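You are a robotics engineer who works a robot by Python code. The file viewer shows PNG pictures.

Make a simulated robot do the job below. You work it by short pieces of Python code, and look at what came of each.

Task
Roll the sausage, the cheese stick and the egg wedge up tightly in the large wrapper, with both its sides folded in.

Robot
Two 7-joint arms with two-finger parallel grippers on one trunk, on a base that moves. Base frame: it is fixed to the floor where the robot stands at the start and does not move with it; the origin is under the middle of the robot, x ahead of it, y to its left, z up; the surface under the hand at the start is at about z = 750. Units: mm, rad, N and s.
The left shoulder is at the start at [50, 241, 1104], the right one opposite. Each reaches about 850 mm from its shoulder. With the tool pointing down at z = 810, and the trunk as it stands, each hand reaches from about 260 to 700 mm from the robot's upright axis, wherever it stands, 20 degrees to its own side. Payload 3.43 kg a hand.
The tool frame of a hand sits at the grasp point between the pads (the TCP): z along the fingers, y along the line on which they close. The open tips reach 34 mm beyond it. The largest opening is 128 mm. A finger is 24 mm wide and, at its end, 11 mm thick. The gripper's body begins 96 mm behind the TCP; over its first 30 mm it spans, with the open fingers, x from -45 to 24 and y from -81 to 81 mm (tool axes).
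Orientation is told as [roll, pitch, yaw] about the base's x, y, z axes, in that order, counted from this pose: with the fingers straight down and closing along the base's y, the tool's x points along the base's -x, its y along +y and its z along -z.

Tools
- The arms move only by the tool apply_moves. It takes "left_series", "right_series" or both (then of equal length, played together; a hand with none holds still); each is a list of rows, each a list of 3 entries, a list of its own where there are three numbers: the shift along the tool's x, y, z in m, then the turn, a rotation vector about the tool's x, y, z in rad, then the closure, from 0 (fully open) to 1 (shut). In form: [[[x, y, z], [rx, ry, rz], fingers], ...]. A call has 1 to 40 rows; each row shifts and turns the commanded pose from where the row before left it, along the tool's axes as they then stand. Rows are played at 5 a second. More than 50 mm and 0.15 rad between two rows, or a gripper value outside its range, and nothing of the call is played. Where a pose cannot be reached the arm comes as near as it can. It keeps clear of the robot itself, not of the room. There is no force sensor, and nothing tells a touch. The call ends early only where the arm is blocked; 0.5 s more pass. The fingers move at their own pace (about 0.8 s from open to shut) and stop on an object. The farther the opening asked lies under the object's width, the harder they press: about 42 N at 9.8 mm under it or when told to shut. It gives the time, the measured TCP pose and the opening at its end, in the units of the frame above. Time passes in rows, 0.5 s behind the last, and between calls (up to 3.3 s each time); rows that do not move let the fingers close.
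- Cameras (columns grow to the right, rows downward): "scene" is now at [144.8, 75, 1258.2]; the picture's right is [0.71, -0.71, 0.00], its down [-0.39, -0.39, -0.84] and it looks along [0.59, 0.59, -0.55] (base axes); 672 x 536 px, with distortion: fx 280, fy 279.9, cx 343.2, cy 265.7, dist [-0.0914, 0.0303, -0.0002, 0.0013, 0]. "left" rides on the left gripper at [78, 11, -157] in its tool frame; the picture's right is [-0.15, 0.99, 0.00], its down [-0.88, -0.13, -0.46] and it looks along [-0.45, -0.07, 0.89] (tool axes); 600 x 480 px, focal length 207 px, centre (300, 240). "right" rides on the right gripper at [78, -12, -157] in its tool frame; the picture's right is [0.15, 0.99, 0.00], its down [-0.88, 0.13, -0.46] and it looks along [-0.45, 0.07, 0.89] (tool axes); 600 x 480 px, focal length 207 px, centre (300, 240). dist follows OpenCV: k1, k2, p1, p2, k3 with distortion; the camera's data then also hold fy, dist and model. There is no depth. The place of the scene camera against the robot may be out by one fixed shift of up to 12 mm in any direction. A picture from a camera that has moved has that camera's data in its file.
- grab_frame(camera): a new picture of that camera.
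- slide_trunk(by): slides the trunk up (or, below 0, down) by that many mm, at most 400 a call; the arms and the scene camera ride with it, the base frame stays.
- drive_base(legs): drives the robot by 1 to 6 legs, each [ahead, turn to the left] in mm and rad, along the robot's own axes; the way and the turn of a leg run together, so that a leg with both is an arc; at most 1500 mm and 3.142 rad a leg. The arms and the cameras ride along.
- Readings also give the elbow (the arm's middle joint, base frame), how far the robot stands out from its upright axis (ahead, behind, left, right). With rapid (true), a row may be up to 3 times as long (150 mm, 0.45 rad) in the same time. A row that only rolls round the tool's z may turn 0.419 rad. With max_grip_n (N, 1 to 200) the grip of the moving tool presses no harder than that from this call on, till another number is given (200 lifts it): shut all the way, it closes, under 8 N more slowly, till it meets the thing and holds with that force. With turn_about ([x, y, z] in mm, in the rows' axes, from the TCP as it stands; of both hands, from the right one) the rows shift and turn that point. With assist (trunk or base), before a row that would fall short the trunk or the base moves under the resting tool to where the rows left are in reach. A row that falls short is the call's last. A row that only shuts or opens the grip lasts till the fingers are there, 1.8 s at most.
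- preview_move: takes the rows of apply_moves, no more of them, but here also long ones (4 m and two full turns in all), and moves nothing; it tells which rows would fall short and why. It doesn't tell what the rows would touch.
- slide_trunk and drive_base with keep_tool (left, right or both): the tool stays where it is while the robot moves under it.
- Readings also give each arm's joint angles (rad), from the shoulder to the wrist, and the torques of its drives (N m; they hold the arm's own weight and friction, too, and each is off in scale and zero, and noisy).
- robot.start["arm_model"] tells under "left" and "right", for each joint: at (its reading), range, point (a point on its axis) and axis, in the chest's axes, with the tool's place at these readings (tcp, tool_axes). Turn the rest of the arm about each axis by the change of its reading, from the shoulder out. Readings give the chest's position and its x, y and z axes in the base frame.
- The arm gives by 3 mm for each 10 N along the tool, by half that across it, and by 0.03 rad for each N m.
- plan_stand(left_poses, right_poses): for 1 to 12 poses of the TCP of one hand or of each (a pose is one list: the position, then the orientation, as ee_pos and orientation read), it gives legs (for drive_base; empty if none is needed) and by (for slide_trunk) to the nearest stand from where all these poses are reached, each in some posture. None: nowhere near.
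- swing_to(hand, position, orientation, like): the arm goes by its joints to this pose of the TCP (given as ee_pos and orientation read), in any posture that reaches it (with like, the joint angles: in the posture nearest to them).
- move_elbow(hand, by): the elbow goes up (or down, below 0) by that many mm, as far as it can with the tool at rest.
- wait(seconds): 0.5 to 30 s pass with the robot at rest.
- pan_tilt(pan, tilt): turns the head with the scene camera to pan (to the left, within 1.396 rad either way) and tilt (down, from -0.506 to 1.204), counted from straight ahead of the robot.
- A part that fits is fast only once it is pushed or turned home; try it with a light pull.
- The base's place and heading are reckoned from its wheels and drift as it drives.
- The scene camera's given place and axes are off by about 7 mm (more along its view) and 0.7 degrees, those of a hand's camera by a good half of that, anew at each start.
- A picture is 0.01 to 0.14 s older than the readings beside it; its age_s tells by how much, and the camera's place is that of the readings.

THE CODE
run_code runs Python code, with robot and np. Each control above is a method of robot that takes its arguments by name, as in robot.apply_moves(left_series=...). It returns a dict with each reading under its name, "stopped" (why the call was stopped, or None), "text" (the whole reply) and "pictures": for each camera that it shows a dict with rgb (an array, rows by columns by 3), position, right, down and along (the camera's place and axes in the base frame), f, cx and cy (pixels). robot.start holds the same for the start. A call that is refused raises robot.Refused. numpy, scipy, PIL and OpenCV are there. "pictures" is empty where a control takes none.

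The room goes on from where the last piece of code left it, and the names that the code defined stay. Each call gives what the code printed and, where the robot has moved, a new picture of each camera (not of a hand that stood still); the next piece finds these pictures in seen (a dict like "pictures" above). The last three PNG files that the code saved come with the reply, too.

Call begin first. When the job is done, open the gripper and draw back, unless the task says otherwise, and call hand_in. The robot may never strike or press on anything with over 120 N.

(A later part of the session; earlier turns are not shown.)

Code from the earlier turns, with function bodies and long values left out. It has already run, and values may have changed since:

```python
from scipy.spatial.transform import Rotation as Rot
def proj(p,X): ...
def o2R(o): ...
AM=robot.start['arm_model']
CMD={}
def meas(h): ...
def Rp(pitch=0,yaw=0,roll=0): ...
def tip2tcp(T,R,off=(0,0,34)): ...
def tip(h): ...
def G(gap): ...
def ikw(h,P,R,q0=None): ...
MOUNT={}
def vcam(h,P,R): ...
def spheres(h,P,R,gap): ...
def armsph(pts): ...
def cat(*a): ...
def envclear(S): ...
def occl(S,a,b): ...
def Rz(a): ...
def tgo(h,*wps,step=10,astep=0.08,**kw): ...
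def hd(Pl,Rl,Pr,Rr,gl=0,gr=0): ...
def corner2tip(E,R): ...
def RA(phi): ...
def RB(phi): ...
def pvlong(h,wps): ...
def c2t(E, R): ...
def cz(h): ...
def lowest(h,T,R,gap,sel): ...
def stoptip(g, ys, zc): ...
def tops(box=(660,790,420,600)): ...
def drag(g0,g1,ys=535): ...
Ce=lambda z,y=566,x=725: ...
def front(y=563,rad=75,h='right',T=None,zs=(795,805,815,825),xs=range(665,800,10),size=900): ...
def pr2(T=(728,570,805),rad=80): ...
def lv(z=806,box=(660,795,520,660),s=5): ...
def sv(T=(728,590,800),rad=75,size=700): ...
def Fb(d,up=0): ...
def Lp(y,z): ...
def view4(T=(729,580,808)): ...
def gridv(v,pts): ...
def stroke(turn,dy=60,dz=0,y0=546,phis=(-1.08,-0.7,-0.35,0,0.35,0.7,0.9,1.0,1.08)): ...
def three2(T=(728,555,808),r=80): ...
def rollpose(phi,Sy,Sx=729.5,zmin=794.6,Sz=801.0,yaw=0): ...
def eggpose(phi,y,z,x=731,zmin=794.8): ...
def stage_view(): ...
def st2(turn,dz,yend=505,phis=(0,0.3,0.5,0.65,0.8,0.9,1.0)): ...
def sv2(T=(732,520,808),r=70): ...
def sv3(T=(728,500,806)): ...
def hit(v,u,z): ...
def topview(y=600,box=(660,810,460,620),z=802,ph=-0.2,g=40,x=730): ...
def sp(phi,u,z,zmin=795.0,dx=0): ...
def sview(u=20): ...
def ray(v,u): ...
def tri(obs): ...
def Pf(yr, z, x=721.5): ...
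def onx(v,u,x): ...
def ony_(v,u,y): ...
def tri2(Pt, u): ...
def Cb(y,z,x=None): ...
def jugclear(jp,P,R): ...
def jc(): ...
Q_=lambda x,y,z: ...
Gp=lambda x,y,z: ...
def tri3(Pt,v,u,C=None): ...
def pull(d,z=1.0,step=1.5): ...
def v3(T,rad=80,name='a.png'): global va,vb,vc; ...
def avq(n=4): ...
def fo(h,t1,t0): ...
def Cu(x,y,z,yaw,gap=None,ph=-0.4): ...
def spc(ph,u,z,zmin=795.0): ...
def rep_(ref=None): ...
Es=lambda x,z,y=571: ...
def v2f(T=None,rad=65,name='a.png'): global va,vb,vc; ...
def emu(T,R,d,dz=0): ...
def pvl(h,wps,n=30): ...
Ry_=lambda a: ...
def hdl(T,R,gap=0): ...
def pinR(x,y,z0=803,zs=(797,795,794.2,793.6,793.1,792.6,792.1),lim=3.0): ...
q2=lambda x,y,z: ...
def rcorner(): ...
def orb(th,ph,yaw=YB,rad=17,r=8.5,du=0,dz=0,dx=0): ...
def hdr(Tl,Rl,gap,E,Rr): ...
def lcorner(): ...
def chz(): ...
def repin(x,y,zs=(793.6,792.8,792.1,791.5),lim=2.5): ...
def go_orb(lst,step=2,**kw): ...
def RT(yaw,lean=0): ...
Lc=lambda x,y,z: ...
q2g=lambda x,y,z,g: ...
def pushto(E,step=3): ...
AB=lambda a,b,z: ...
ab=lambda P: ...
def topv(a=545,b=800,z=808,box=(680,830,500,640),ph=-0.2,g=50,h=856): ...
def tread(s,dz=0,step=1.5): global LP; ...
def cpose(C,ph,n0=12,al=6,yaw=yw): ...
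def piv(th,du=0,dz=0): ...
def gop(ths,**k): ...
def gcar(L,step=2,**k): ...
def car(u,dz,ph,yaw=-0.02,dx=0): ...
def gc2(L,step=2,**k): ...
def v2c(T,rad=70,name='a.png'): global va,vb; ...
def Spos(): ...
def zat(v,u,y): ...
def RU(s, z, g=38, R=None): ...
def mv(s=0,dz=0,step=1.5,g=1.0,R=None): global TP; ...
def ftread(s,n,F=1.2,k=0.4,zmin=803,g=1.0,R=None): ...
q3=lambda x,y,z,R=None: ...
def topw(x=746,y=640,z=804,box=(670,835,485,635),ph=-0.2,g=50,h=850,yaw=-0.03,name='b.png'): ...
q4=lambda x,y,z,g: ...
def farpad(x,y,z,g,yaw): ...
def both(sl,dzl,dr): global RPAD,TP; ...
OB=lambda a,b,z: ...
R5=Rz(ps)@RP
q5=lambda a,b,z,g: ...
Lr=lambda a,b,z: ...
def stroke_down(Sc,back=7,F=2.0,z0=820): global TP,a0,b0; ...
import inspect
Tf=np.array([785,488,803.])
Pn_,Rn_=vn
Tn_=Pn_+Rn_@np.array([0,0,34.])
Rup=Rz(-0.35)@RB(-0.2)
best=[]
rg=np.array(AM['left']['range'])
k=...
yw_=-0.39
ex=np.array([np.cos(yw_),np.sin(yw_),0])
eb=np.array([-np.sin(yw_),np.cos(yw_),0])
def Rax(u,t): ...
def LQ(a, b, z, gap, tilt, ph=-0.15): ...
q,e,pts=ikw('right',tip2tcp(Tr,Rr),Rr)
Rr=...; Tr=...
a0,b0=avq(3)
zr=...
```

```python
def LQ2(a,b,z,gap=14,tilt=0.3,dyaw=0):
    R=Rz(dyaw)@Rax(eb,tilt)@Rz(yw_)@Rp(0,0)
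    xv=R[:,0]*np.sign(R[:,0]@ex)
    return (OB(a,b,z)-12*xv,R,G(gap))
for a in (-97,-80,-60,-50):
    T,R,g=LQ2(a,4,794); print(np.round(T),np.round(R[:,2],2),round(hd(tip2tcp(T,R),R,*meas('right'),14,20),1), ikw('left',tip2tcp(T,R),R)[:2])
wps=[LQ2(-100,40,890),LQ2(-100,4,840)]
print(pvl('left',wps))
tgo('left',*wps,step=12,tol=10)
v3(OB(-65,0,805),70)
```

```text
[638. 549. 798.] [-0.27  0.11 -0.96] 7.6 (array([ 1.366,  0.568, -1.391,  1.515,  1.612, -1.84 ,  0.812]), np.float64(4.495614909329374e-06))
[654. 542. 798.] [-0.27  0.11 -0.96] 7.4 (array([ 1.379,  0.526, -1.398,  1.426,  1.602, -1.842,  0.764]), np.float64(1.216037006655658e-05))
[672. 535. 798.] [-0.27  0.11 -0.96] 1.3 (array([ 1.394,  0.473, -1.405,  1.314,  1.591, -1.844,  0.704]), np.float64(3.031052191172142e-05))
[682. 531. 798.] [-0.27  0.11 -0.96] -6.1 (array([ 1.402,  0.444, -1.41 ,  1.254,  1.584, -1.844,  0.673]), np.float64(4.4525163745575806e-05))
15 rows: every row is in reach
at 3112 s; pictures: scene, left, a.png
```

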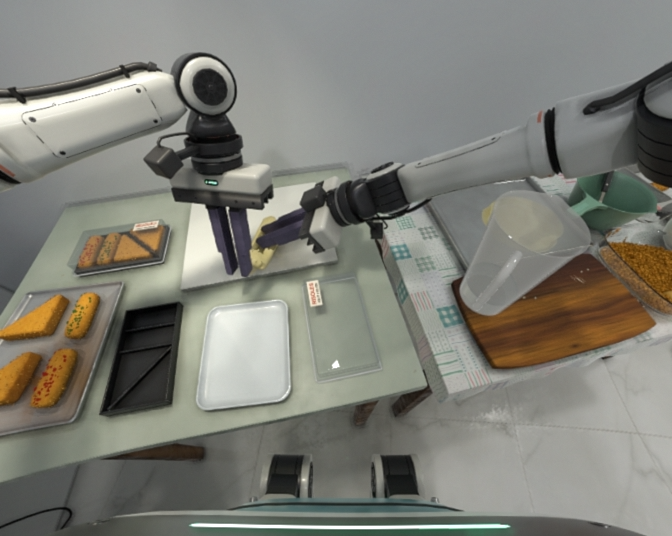

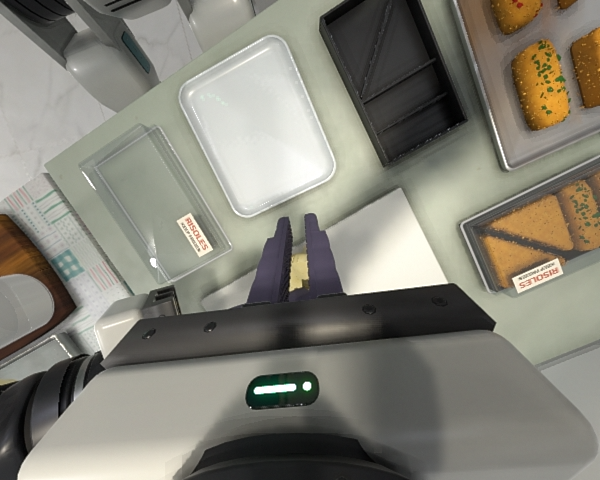

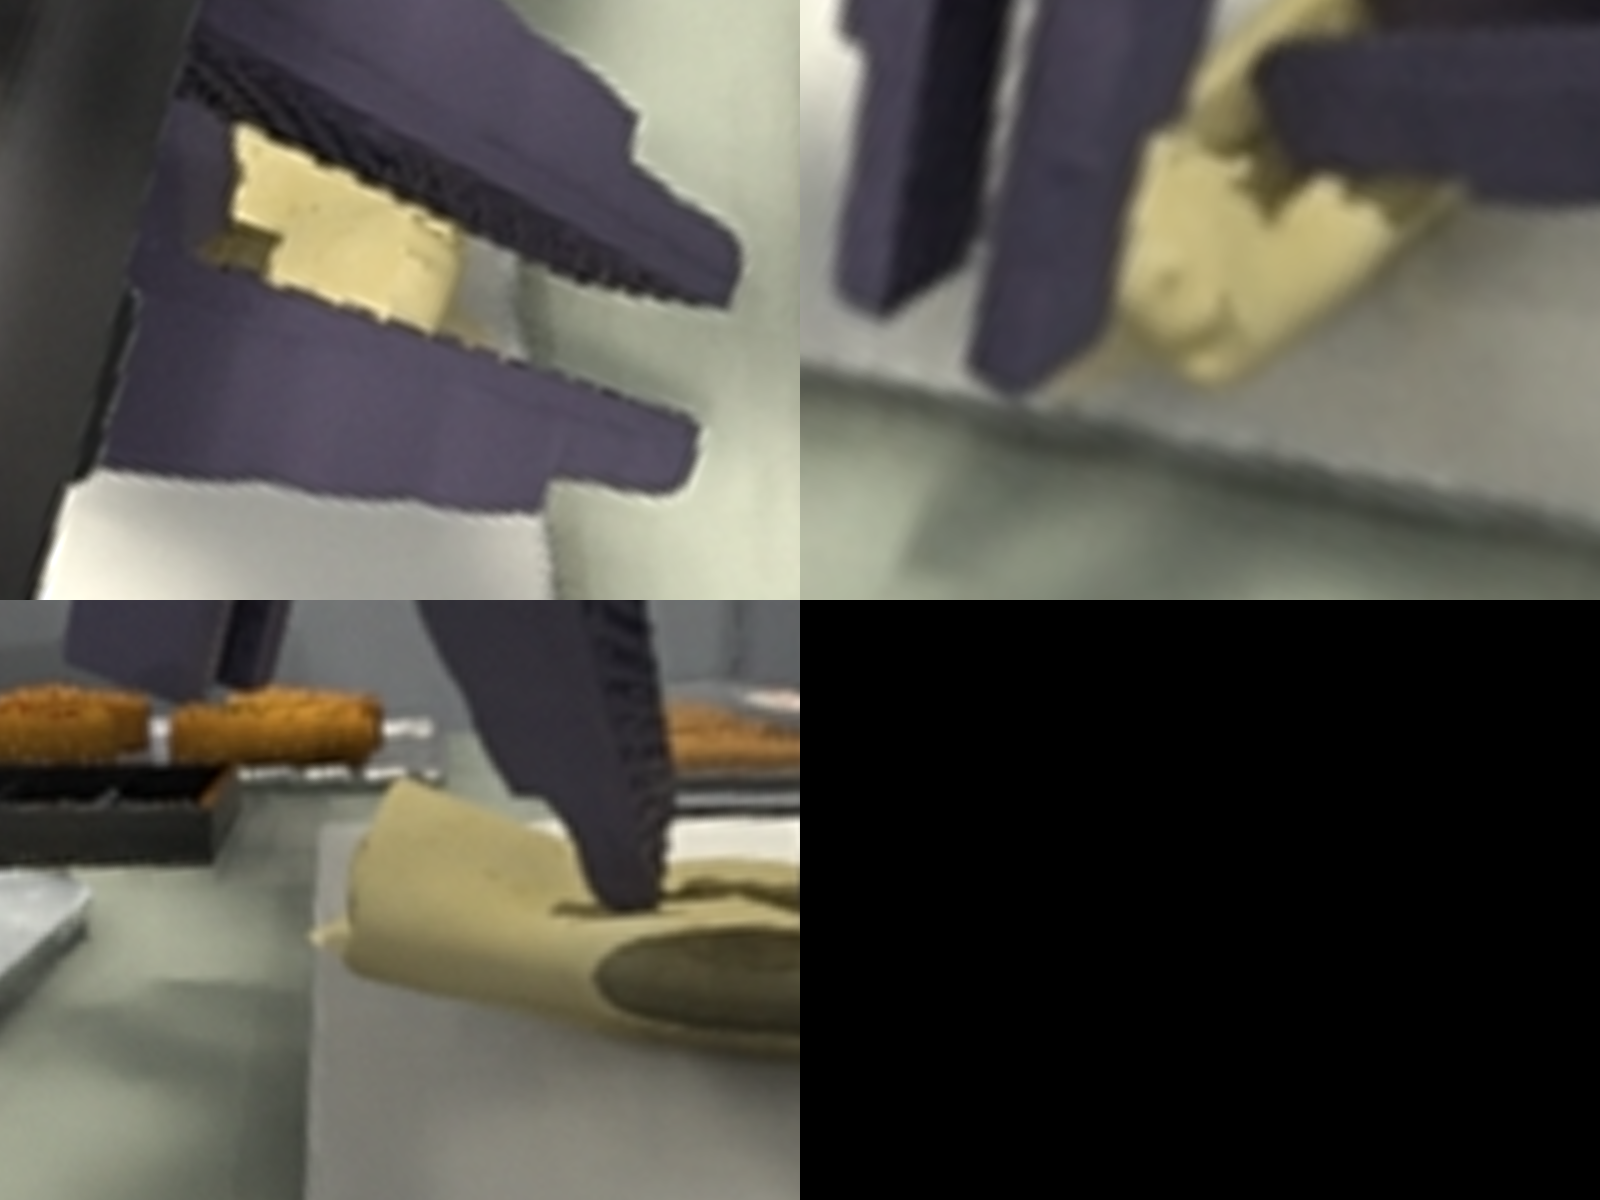

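```python
def LQ2(a,b,z,gap=14,tilt=0.2,lean=0.12,dyaw=0):
    # z: height of the lowest corner (leading edge, rear finger)
    R=Rz(dyaw)@Rax(ex,-lean)@Rax(eb,tilt)@Rz(yw_)@Rp(0,0)
    xv=R[:,0]*np.sign(R[:,0]@ex)
    return (OB(a,b,z+abs(np.sin(lean))*(gap/2+11.5))-12*xv,R,G(gap))
for tl_,ln_ in ((0.2,0.12),(0.25,0.15),(0.15,0.12)):
  for a in (-97,-80,-60,-50):
    T,R,g=LQ2(a,2,793,14,tl_,ln_); print(tl_,ln_,np.round(T),np.round(R[:,2],2),round(hd(tip2tcp(T,R),R,*meas('right'),14,20),1), lowest('left',T,R,14,lambda X:X[:,2]<900))
```

```text
0.2 0.12 [637. 547. 798.] [-0.23 -0.03 -0.97] 19.4 [655.027 559.716 793.   ]
0.2 0.12 [653. 541. 798.] [-0.23 -0.03 -0.97] 19.2 [670.751 553.253 793.   ]
0.2 0.12 [671. 533. 798.] [-0.23 -0.03 -0.97] 8.8 [689.249 545.649 793.   ]
0.2 0.12 [681. 530. 798.] [-0.23 -0.03 -0.97] 0.1 [698.498 541.847 793.   ]
0.25 0.15 [637. 548. 799.] [-0.28 -0.04 -0.96] 22.8 [654.999 559.647 793.   ]
0.25 0.15 [653. 541. 799.] [-0.28 -0.04 -0.96] 22.3 [670.722 553.184 793.   ]
0.25 0.15 [672. 533. 799.] [-0.28 -0.04 -0.96] 7.6 [689.22 545.58 793.  ]
0.25 0.15 [681. 530. 799.] [-0.28 -0.04 -0.96] -1.5 [698.469 541.778 793.   ]
0.15 0.12 [637. 547. 797.] [-0.18 -0.05 -0.98] 19.9 [655.027 559.716 793.   ]
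0.15 0.12 [653. 541. 797.] [-0.18 -0.05 -0.98] 19.8 [670.751 553.253 793.   ]
0.15 0.12 [671. 533. 797.] [-0.18 -0.05 -0.98] 10.2 [689.249 545.649 793.   ]
0.15 0.12 [681. 530. 797.] [-0.18 -0.05 -0.98] 2.7 [698.498 541.847 793.   ]
at 3112 s; pictures: none, as the robot has not moved
```

```python
def lp(a,b,z,step=3,**k):
    tgo('left',LQ2(a,b,z,**k),step=step,check=False,tol=8,margin=2); a1,b1=avq(1)
    P,R=meas('left'); low_=lowest('left',tip('left'),R,k.get('gap',14),lambda X:X[:,2]<900)
    f=fo('left',a1,a0); print((a,b,z),np.round(low_,1),f,fo('right',b1,b0)); return f
tgo('left',LQ2(-100,2,830),LQ2(-100,2,800),LQ2(-98,2,793.5),step=6,tol=8)
a0,b0=avq(3)
for a in (-94,-90,-86,-82):
    f=lp(a,2,793.5)
    if np.linalg.norm(f)>3: break
v3(OB(-65,0,805),70)
```

```text
(-94, 2, 793.5) [658.9 556.7 792. ] [-0.12  0.28 -0.05] [-0.53 -0.33  0.1 ]
(-90, 2, 793.5) [661.8 555.1 791.5] [ 1.7  -1.38 -0.12] [-0.94 -0.78  1.14]
(-86, 2, 793.5) [666.6 554.4 792.2] [ 1.53 -0.81 -1.73] [-1.6  -1.14  1.42]
(-82, 2, 793.5) [669.3 552.6 792.3] [ 2.05 -0.54 -1.9 ] [-0.75 -0.57  0.8 ]
at 3120 s; pictures: scene, left, a.png
```

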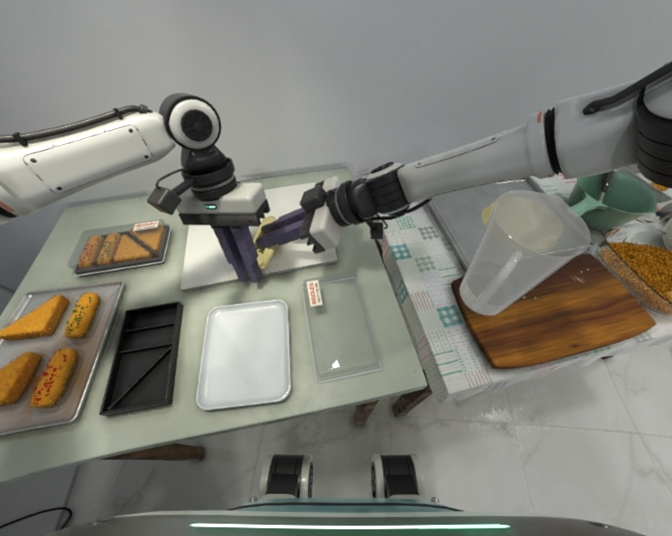

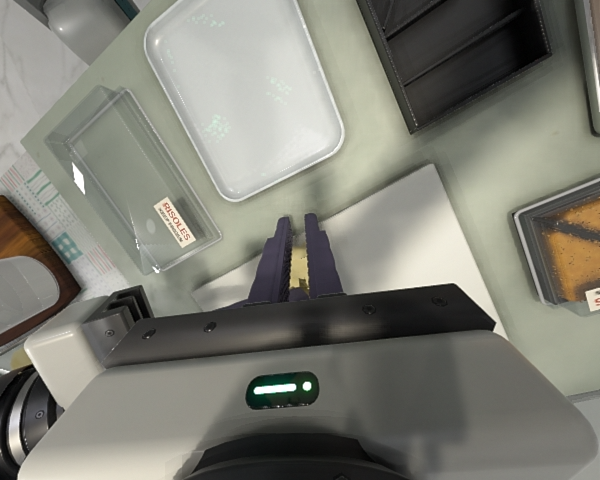

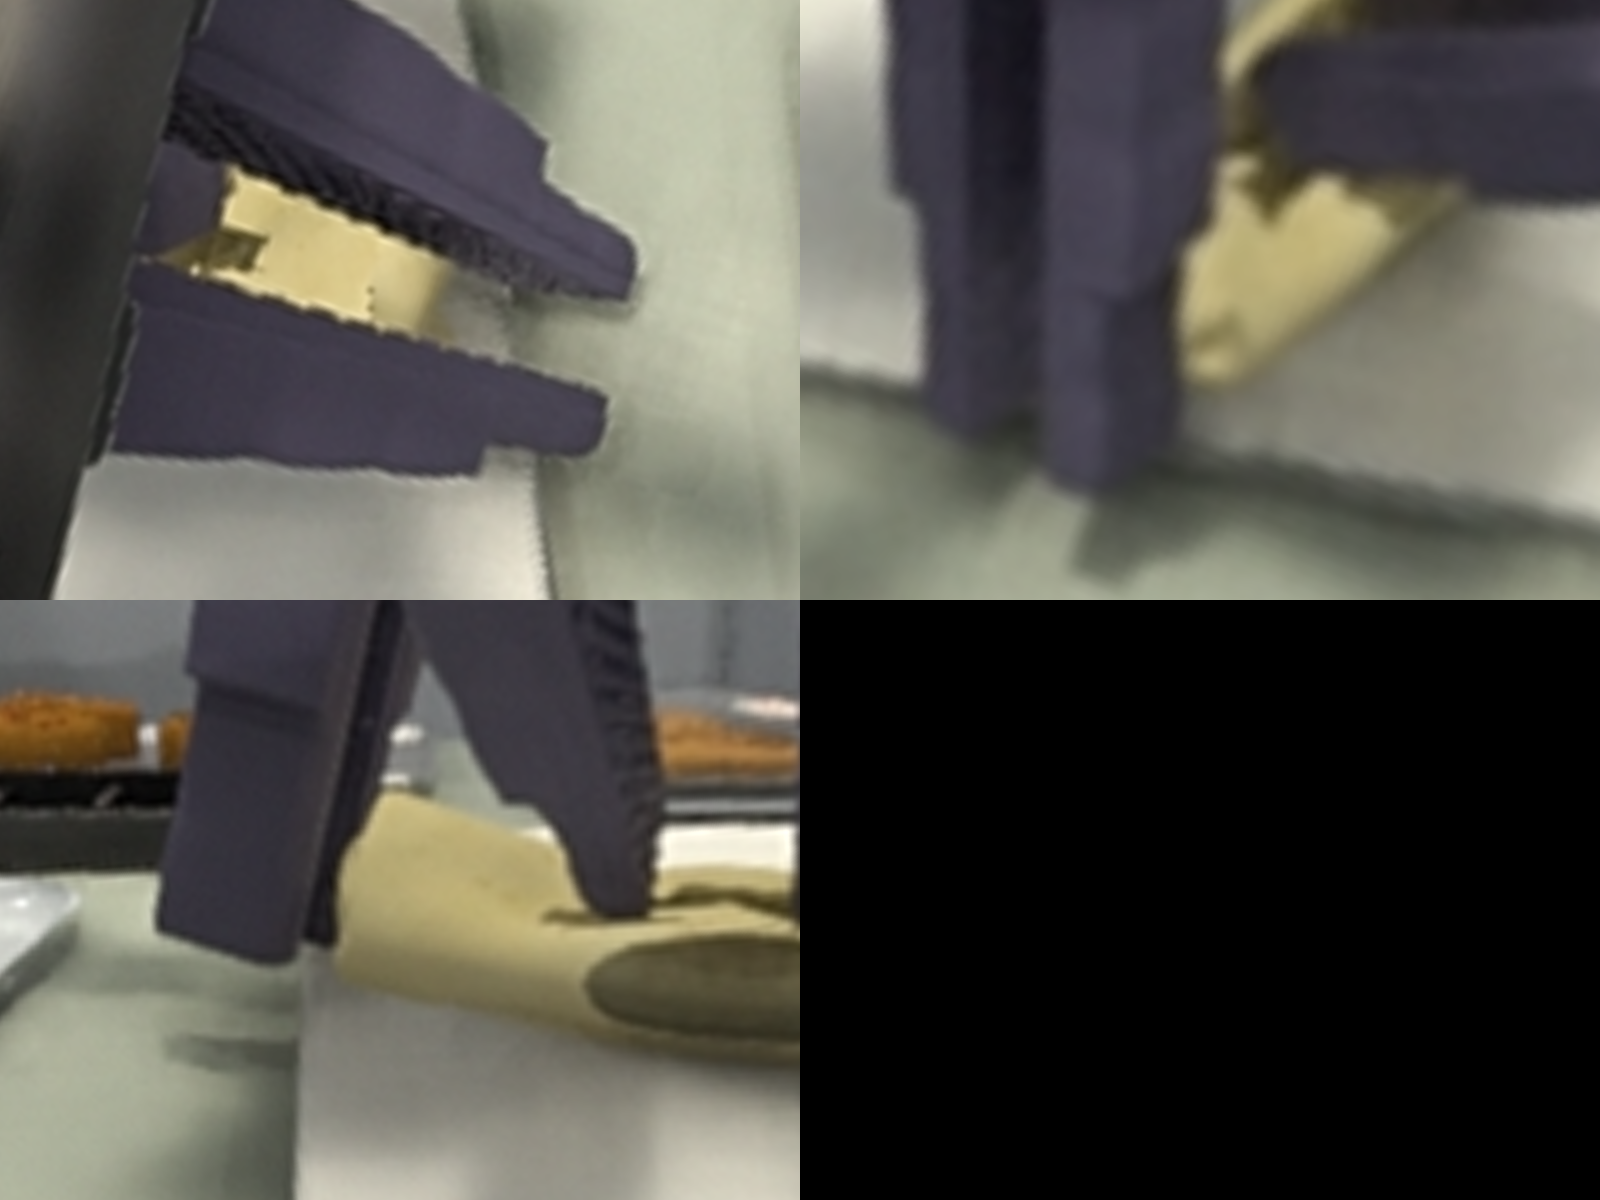

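```python
for a in (-78,-74,-70,-66):
    f=lp(a,2,794.2)
    if np.linalg.norm(f)>5: break
v3(OB(-55,0,805),70)
```

```text
(-78, 2, 794.2) [674.1 550.2 792. ] [0.19 0.09 0.51] [-0.86 -0.11  0.87]
(-74, 2, 794.2) [678.  549.7 791.9] [0.13 0.06 0.82] [-0.54  0.43  0.17]
(-70, 2, 794.2) [681.2 547.  790.7] [ 0.78  0.09 -0.67] [-1.18 -0.49  1.26]
(-66, 2, 794.2) [684.9 545.1 792.4] [0.62 0.1  0.83] [-0.02  0.1  -0.01]
at 3126 s; pictures: scene, left, a.png
```

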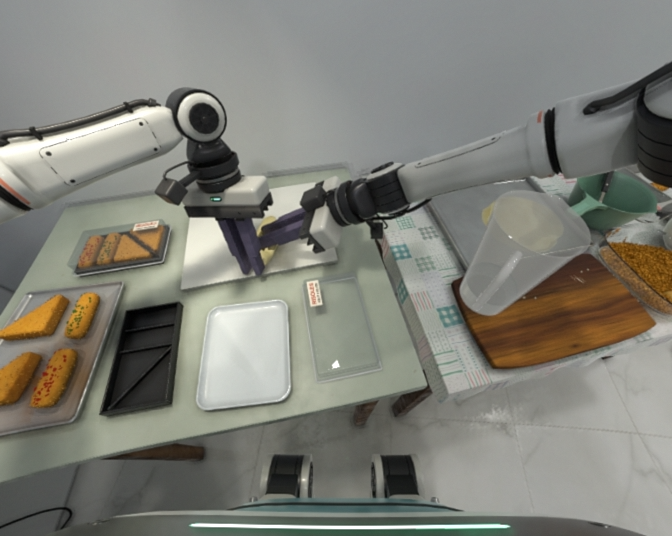

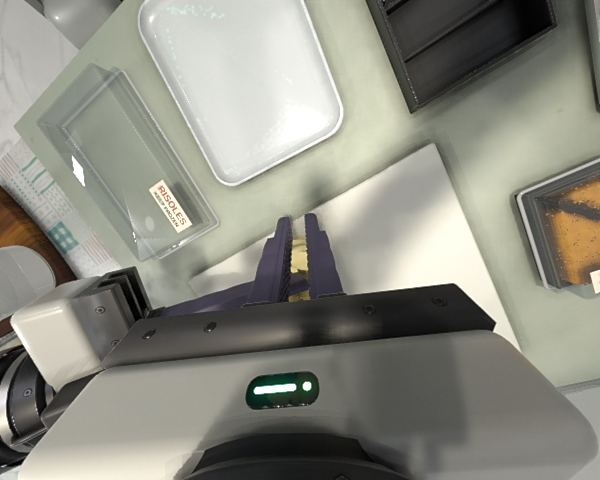

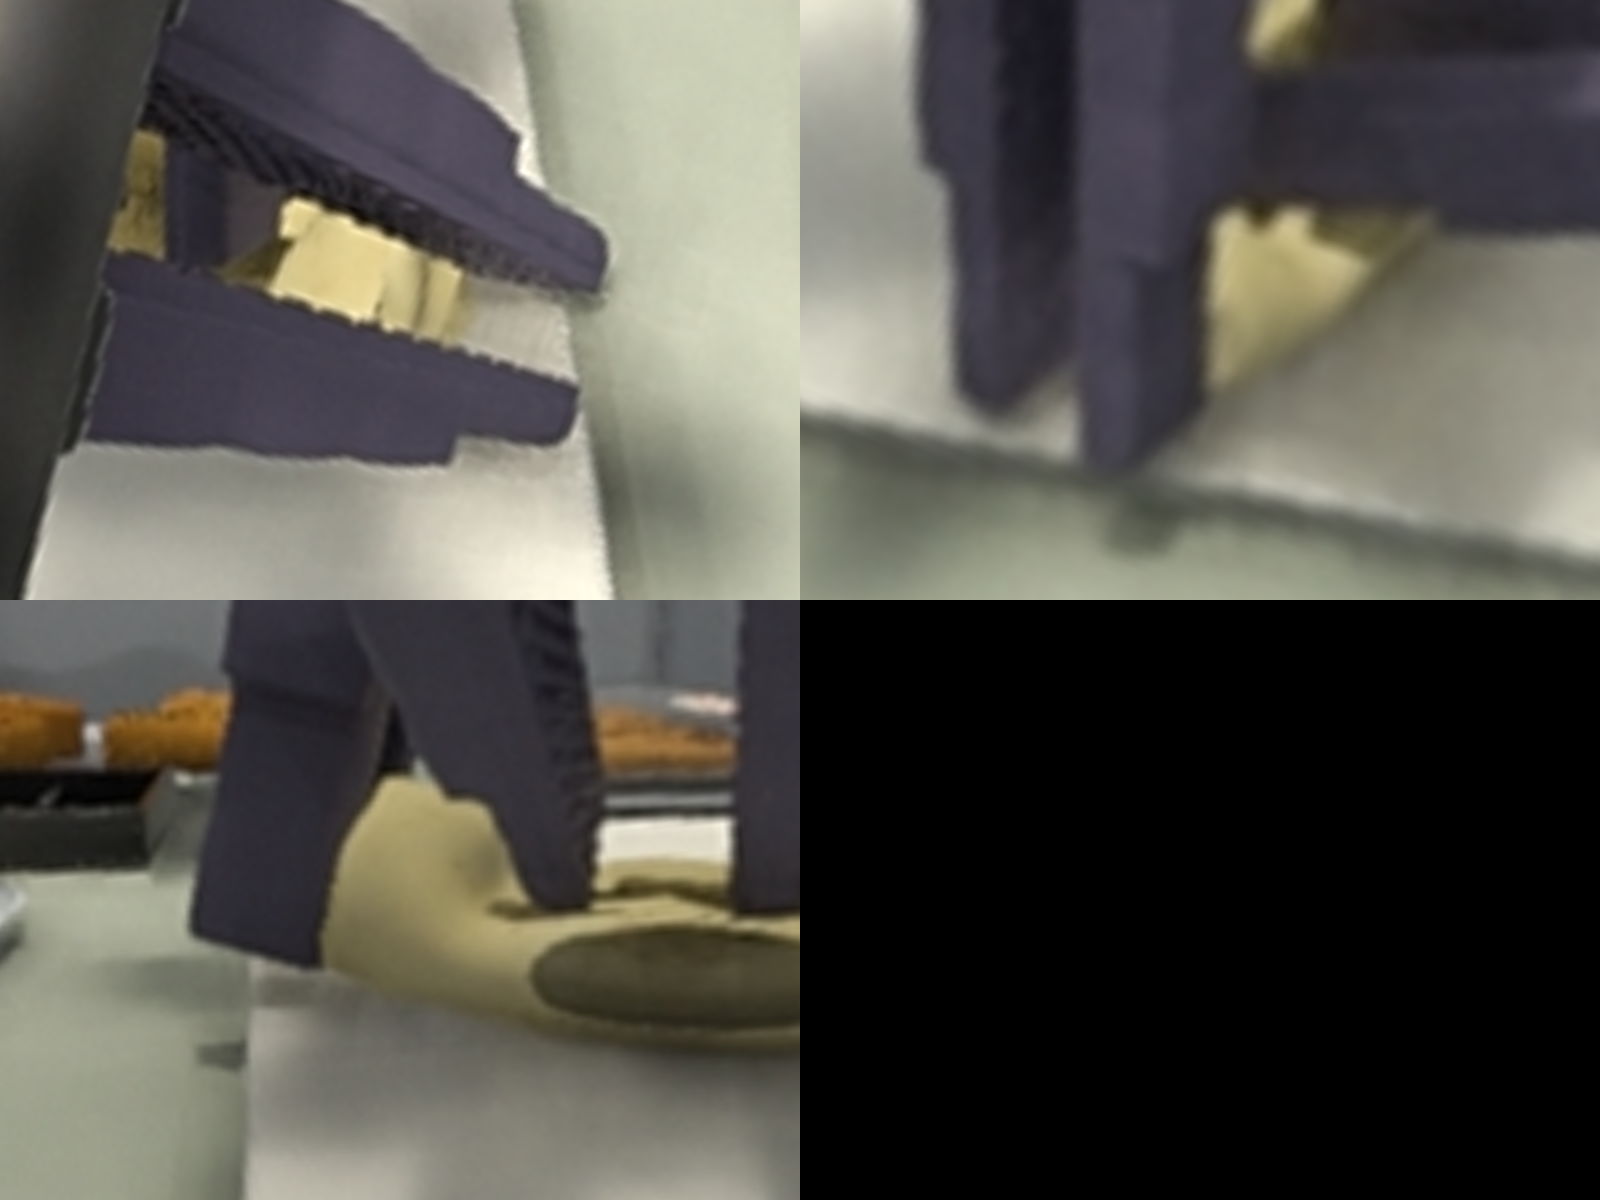

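```python
lp(-72,2,795); 
tgo('left',LQ2(-85,2,797),LQ2(-105,2,803),LQ2(-125,30,860,gap=50,tilt=-0.1),step=6,tol=8)
v3(OB(-55,0,805),70)
```

```text
(-72, 2, 795) [680.3 547.6 793.1] [ 0.39 -0.78  0.25] [-1.31 -0.91  1.21]
at 3135 s; pictures: scene, left, a.png
```

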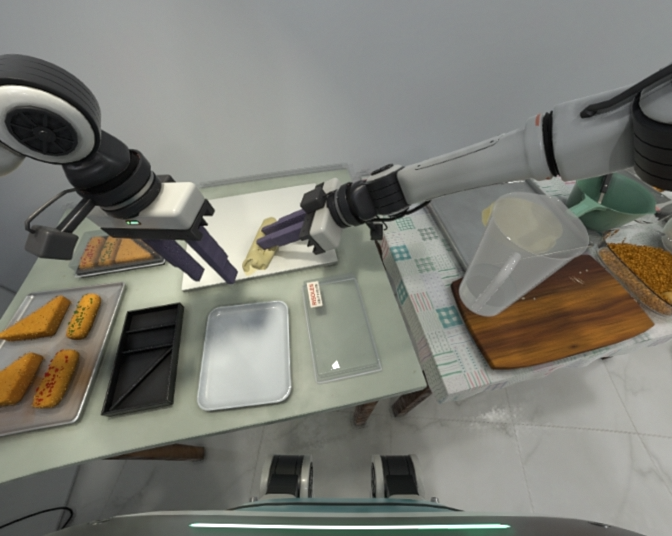

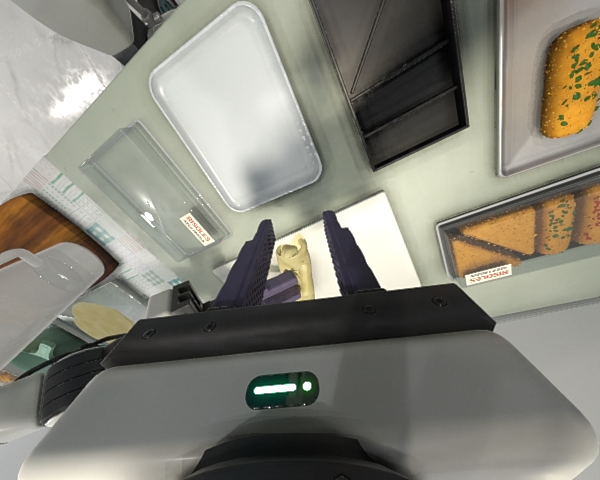

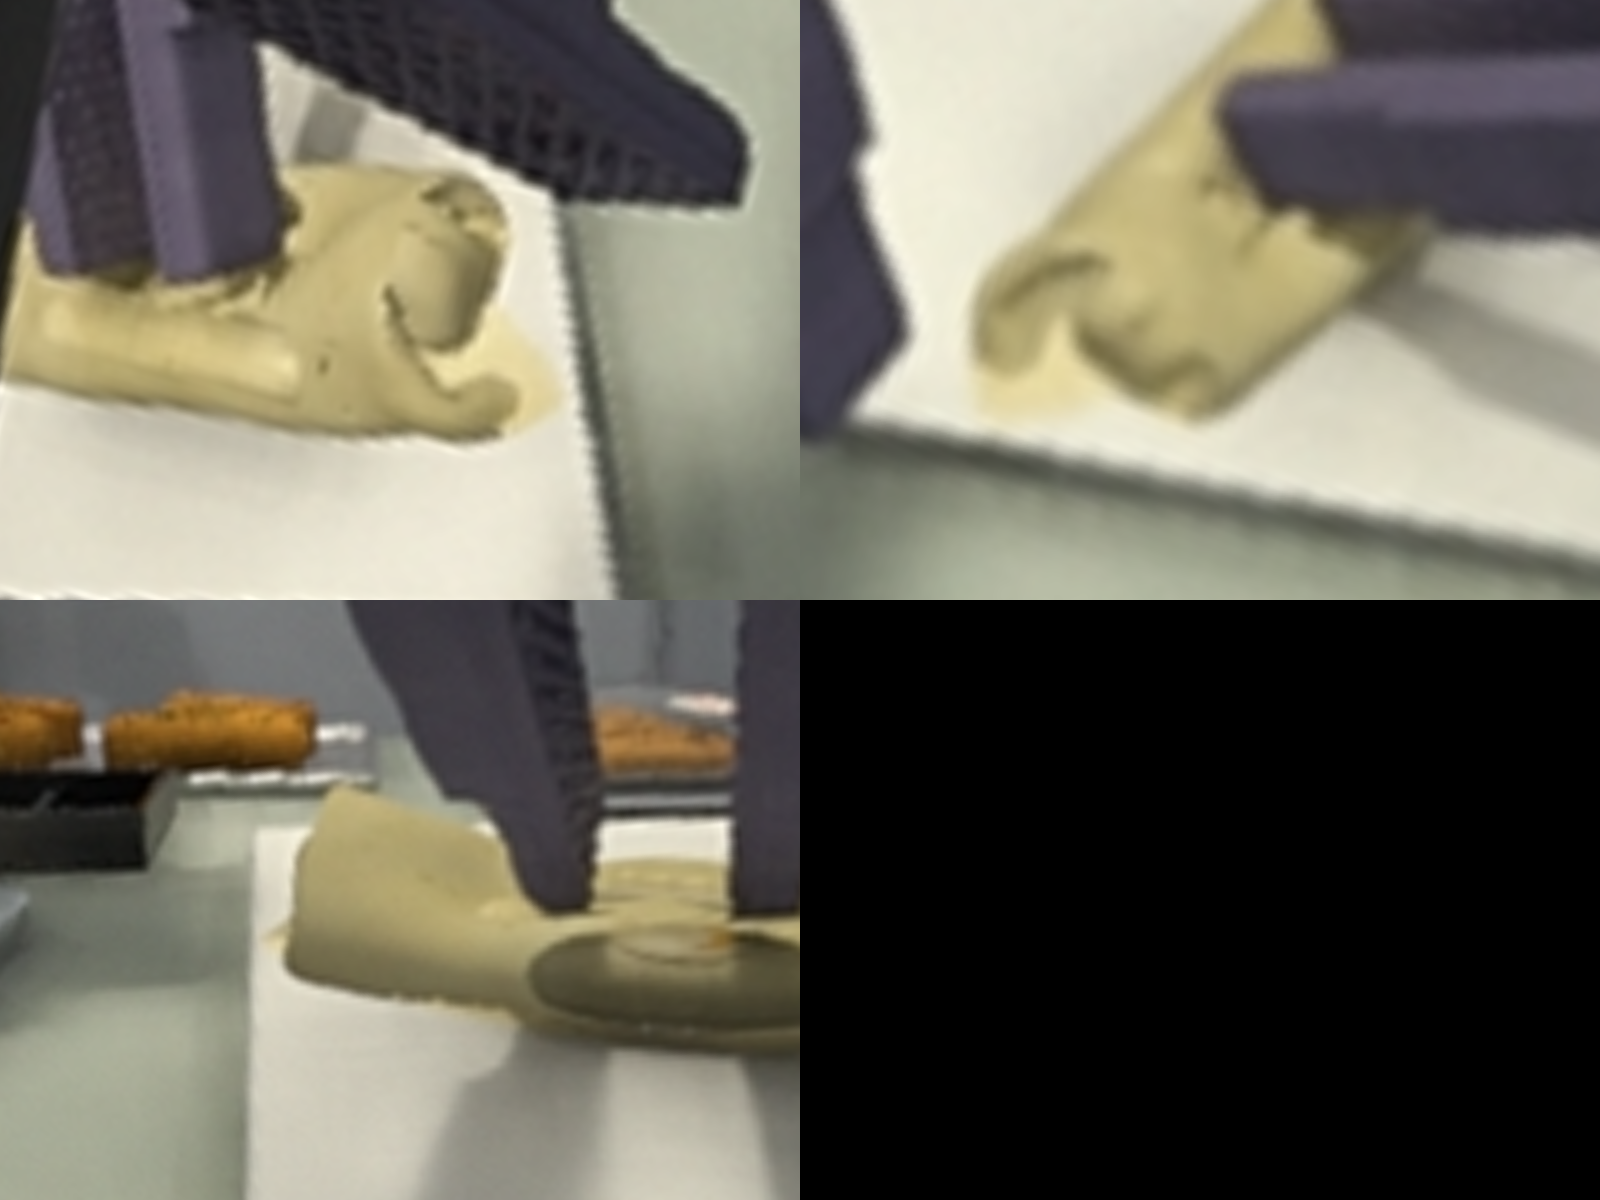

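```python
tgo('right',q5(-11,-5,812,20),q5(-11,-7,830,20),step=3,tol=8)
tgo('right',q5(-5,-45,842,60),step=8,tol=8)
Rr=Rz(0.12)@R5; tgo('right',(corner2tip([728,440,840],Rr),Rr,G(80)),step=8,tol=8); print(jc())
tgo('left',(np.array([700,590,880.]),Rz(-0.35)@RB(-0.2),G(50)),step=12,astep=0.1,tol=10)
pl=topw(740,565,805,(655,825,445,585),yaw=-0.35,h=835)
v3(np.array([733,508,800]),100)
```

```text
((36, 27), array([ 450.,  119., 1166.]), array([673., 225., 994.]))
[ 718.  526. 1039.]
at 3146 s; pictures: scene, right, left, b.png, a.png
```

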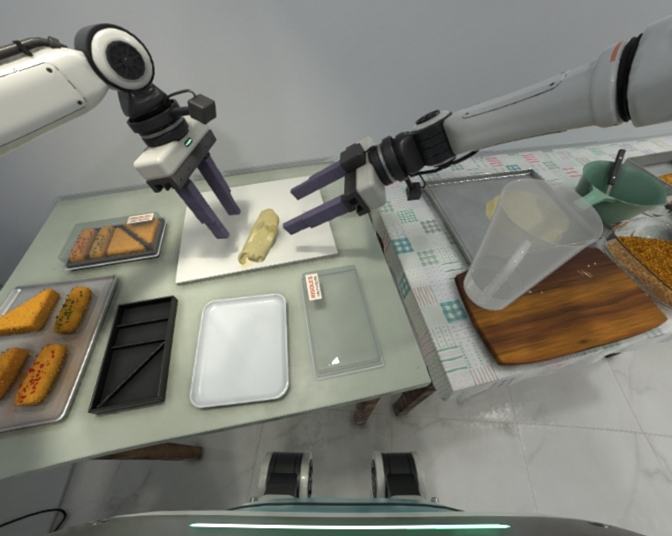

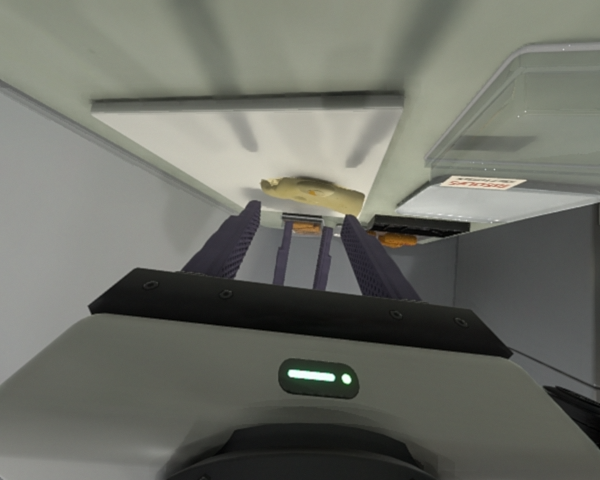

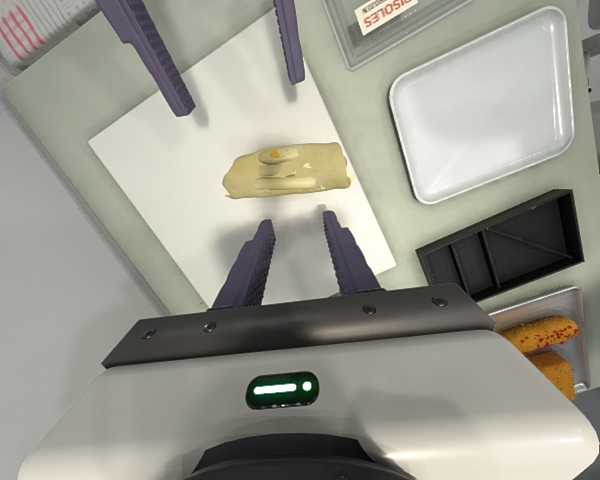

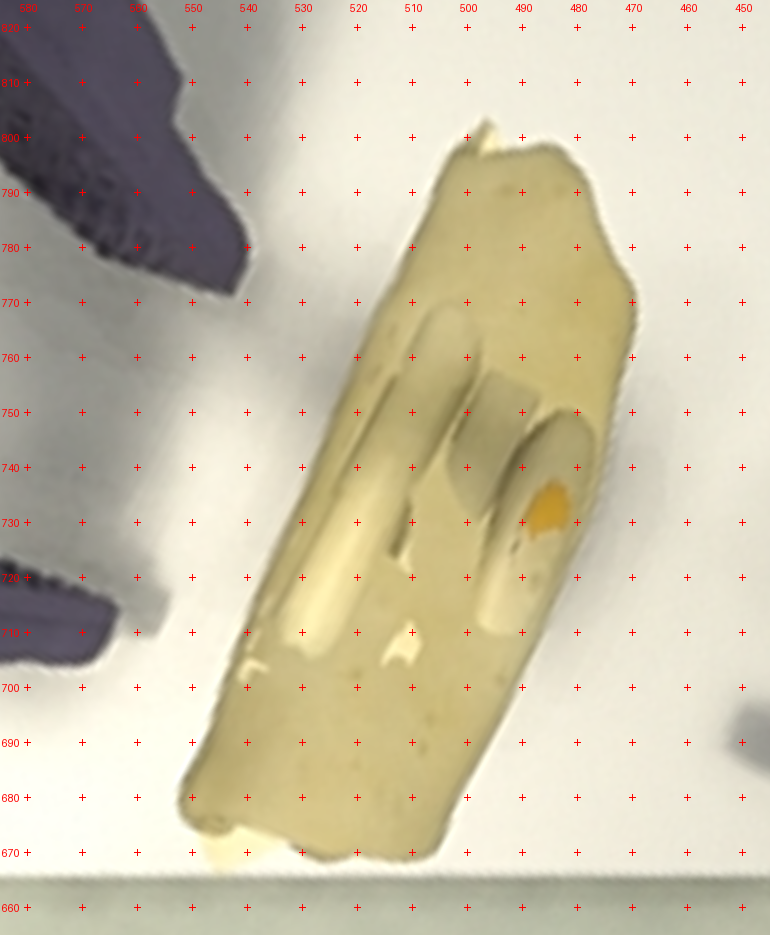

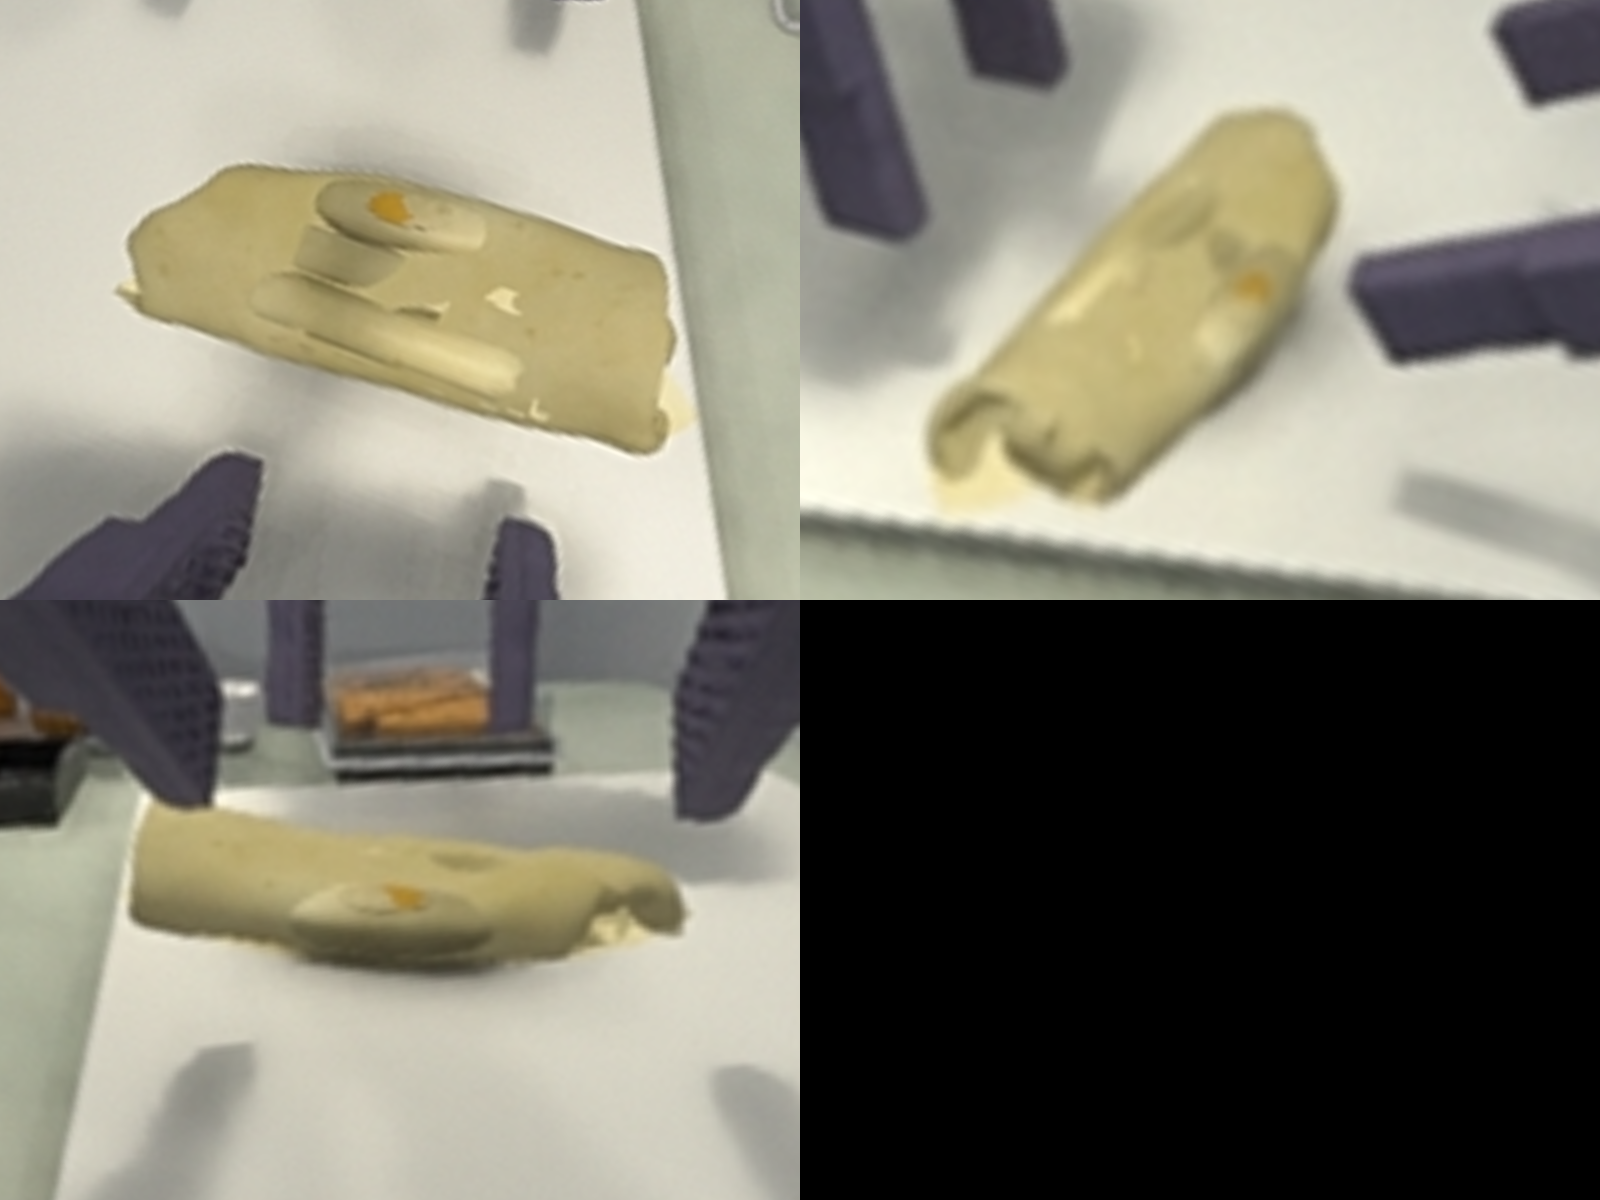

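```python
O=np.array([739,503,0.])
def LF(a,b,z,gap=4,tilt=0.5,lean=0.12):
    # leading (inner, lowest) edge at a; body leans toward the near end
    R=Rax(ex,-lean)@Rax(eb,-tilt)@Rz(yw_)@Rp(0,0)
    xv=R[:,0]*np.sign(R[:,0]@ex)
    return (OB(a,b,z+abs(np.sin(lean))*(gap/2+11.5))+12*xv,R,G(gap))
Tr,Rr,gr=q5(-13,-5,806,20)
for a,z in ((80,830),(72,800),(55,794),(42,794)):
    T,R,g=LF(a,8,z); print(np.round(T),np.round(R[:,2],2),round(hd(tip2tcp(T,R),R,tip2tcp(Tr,Rr),Rr,4,20),1),ikw('left',tip2tcp(T,R),R)[:2])
wps=[(np.array([770,560,880.]),Rz(-0.35)@RB(-0.2),G(30)),LF(78,20,870),LF(78,8,835)]
print(pvl('left',wps))
```

```text
[826. 477. 837.] [ 0.4  -0.28 -0.87] 34.4 (array([ 1.414,  0.662, -1.439,  1.559,  1.178, -1.163,  0.818]), np.float64(2.524533952893529e-05))
[819. 480. 807.] [ 0.4  -0.28 -0.87] 24.1 (array([ 1.367,  0.678, -1.469,  1.583,  1.13 , -1.11 ,  0.85 ]), np.float64(1.4722475593370105e-05))
[803. 486. 801.] [ 0.4  -0.28 -0.87] 10.3 (array([ 1.353,  0.718, -1.479,  1.66 ,  1.102, -1.11 ,  0.895]), np.float64(4.664679911331383e-06))
[791. 491. 801.] [ 0.4  -0.28 -0.87] -0.2 (array([ 1.348,  0.749, -1.481,  1.72 ,  1.087, -1.118,  0.926]), np.float64(2.1511587809378233e-06))
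17 rows: every row is in reach
at 3146 s; pictures: scene
```

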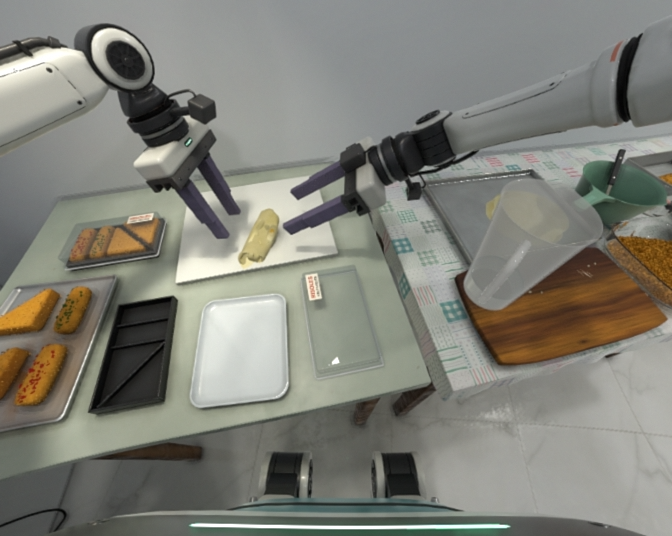

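```python
tgo('left',*wps,step=12,astep=0.1,tol=10)
CMD.pop('right',None)
tgo('right',q5(-10,-45,840,6),q5(-15,-5,832,6),q5(-15,-5,813,6),step=8,tol=8)
a0,b0=avq(3)
zr=813
for i in range(12):
    zr-=1.5 if zr>809 else 0.8
    tgo('right',q5(-15,-5,zr,6),step=2,tol=8,check=False); a1,b1=avq(1); f=fo('right',b1,b0); print(zr,rcorner(),f)
    if f[2]<-2.2: break
print(jc())
v3(OB(45,0,805),70)
```

```text
811.5 [723.1 504.2 811.7] [ 0.92  1.33 -0.92]
810.0 [723.7 504.1 808.9] [ 0.49  0.62 -0.66]
808.5 [723.4 503.9 807.6] [ 0.46  0.03 -0.61]
807.7 [723.6 504.  806.9] [ 0.06  0.32 -1.18]
806.9000000000001 [723.5 503.9 806.7] [-0.1   0.17 -2.83]
((36, 65), array([ 459.,  138., 1139.]), array([642., 298., 963.]))
at 3161 s; pictures: scene, right, left, a.png
```

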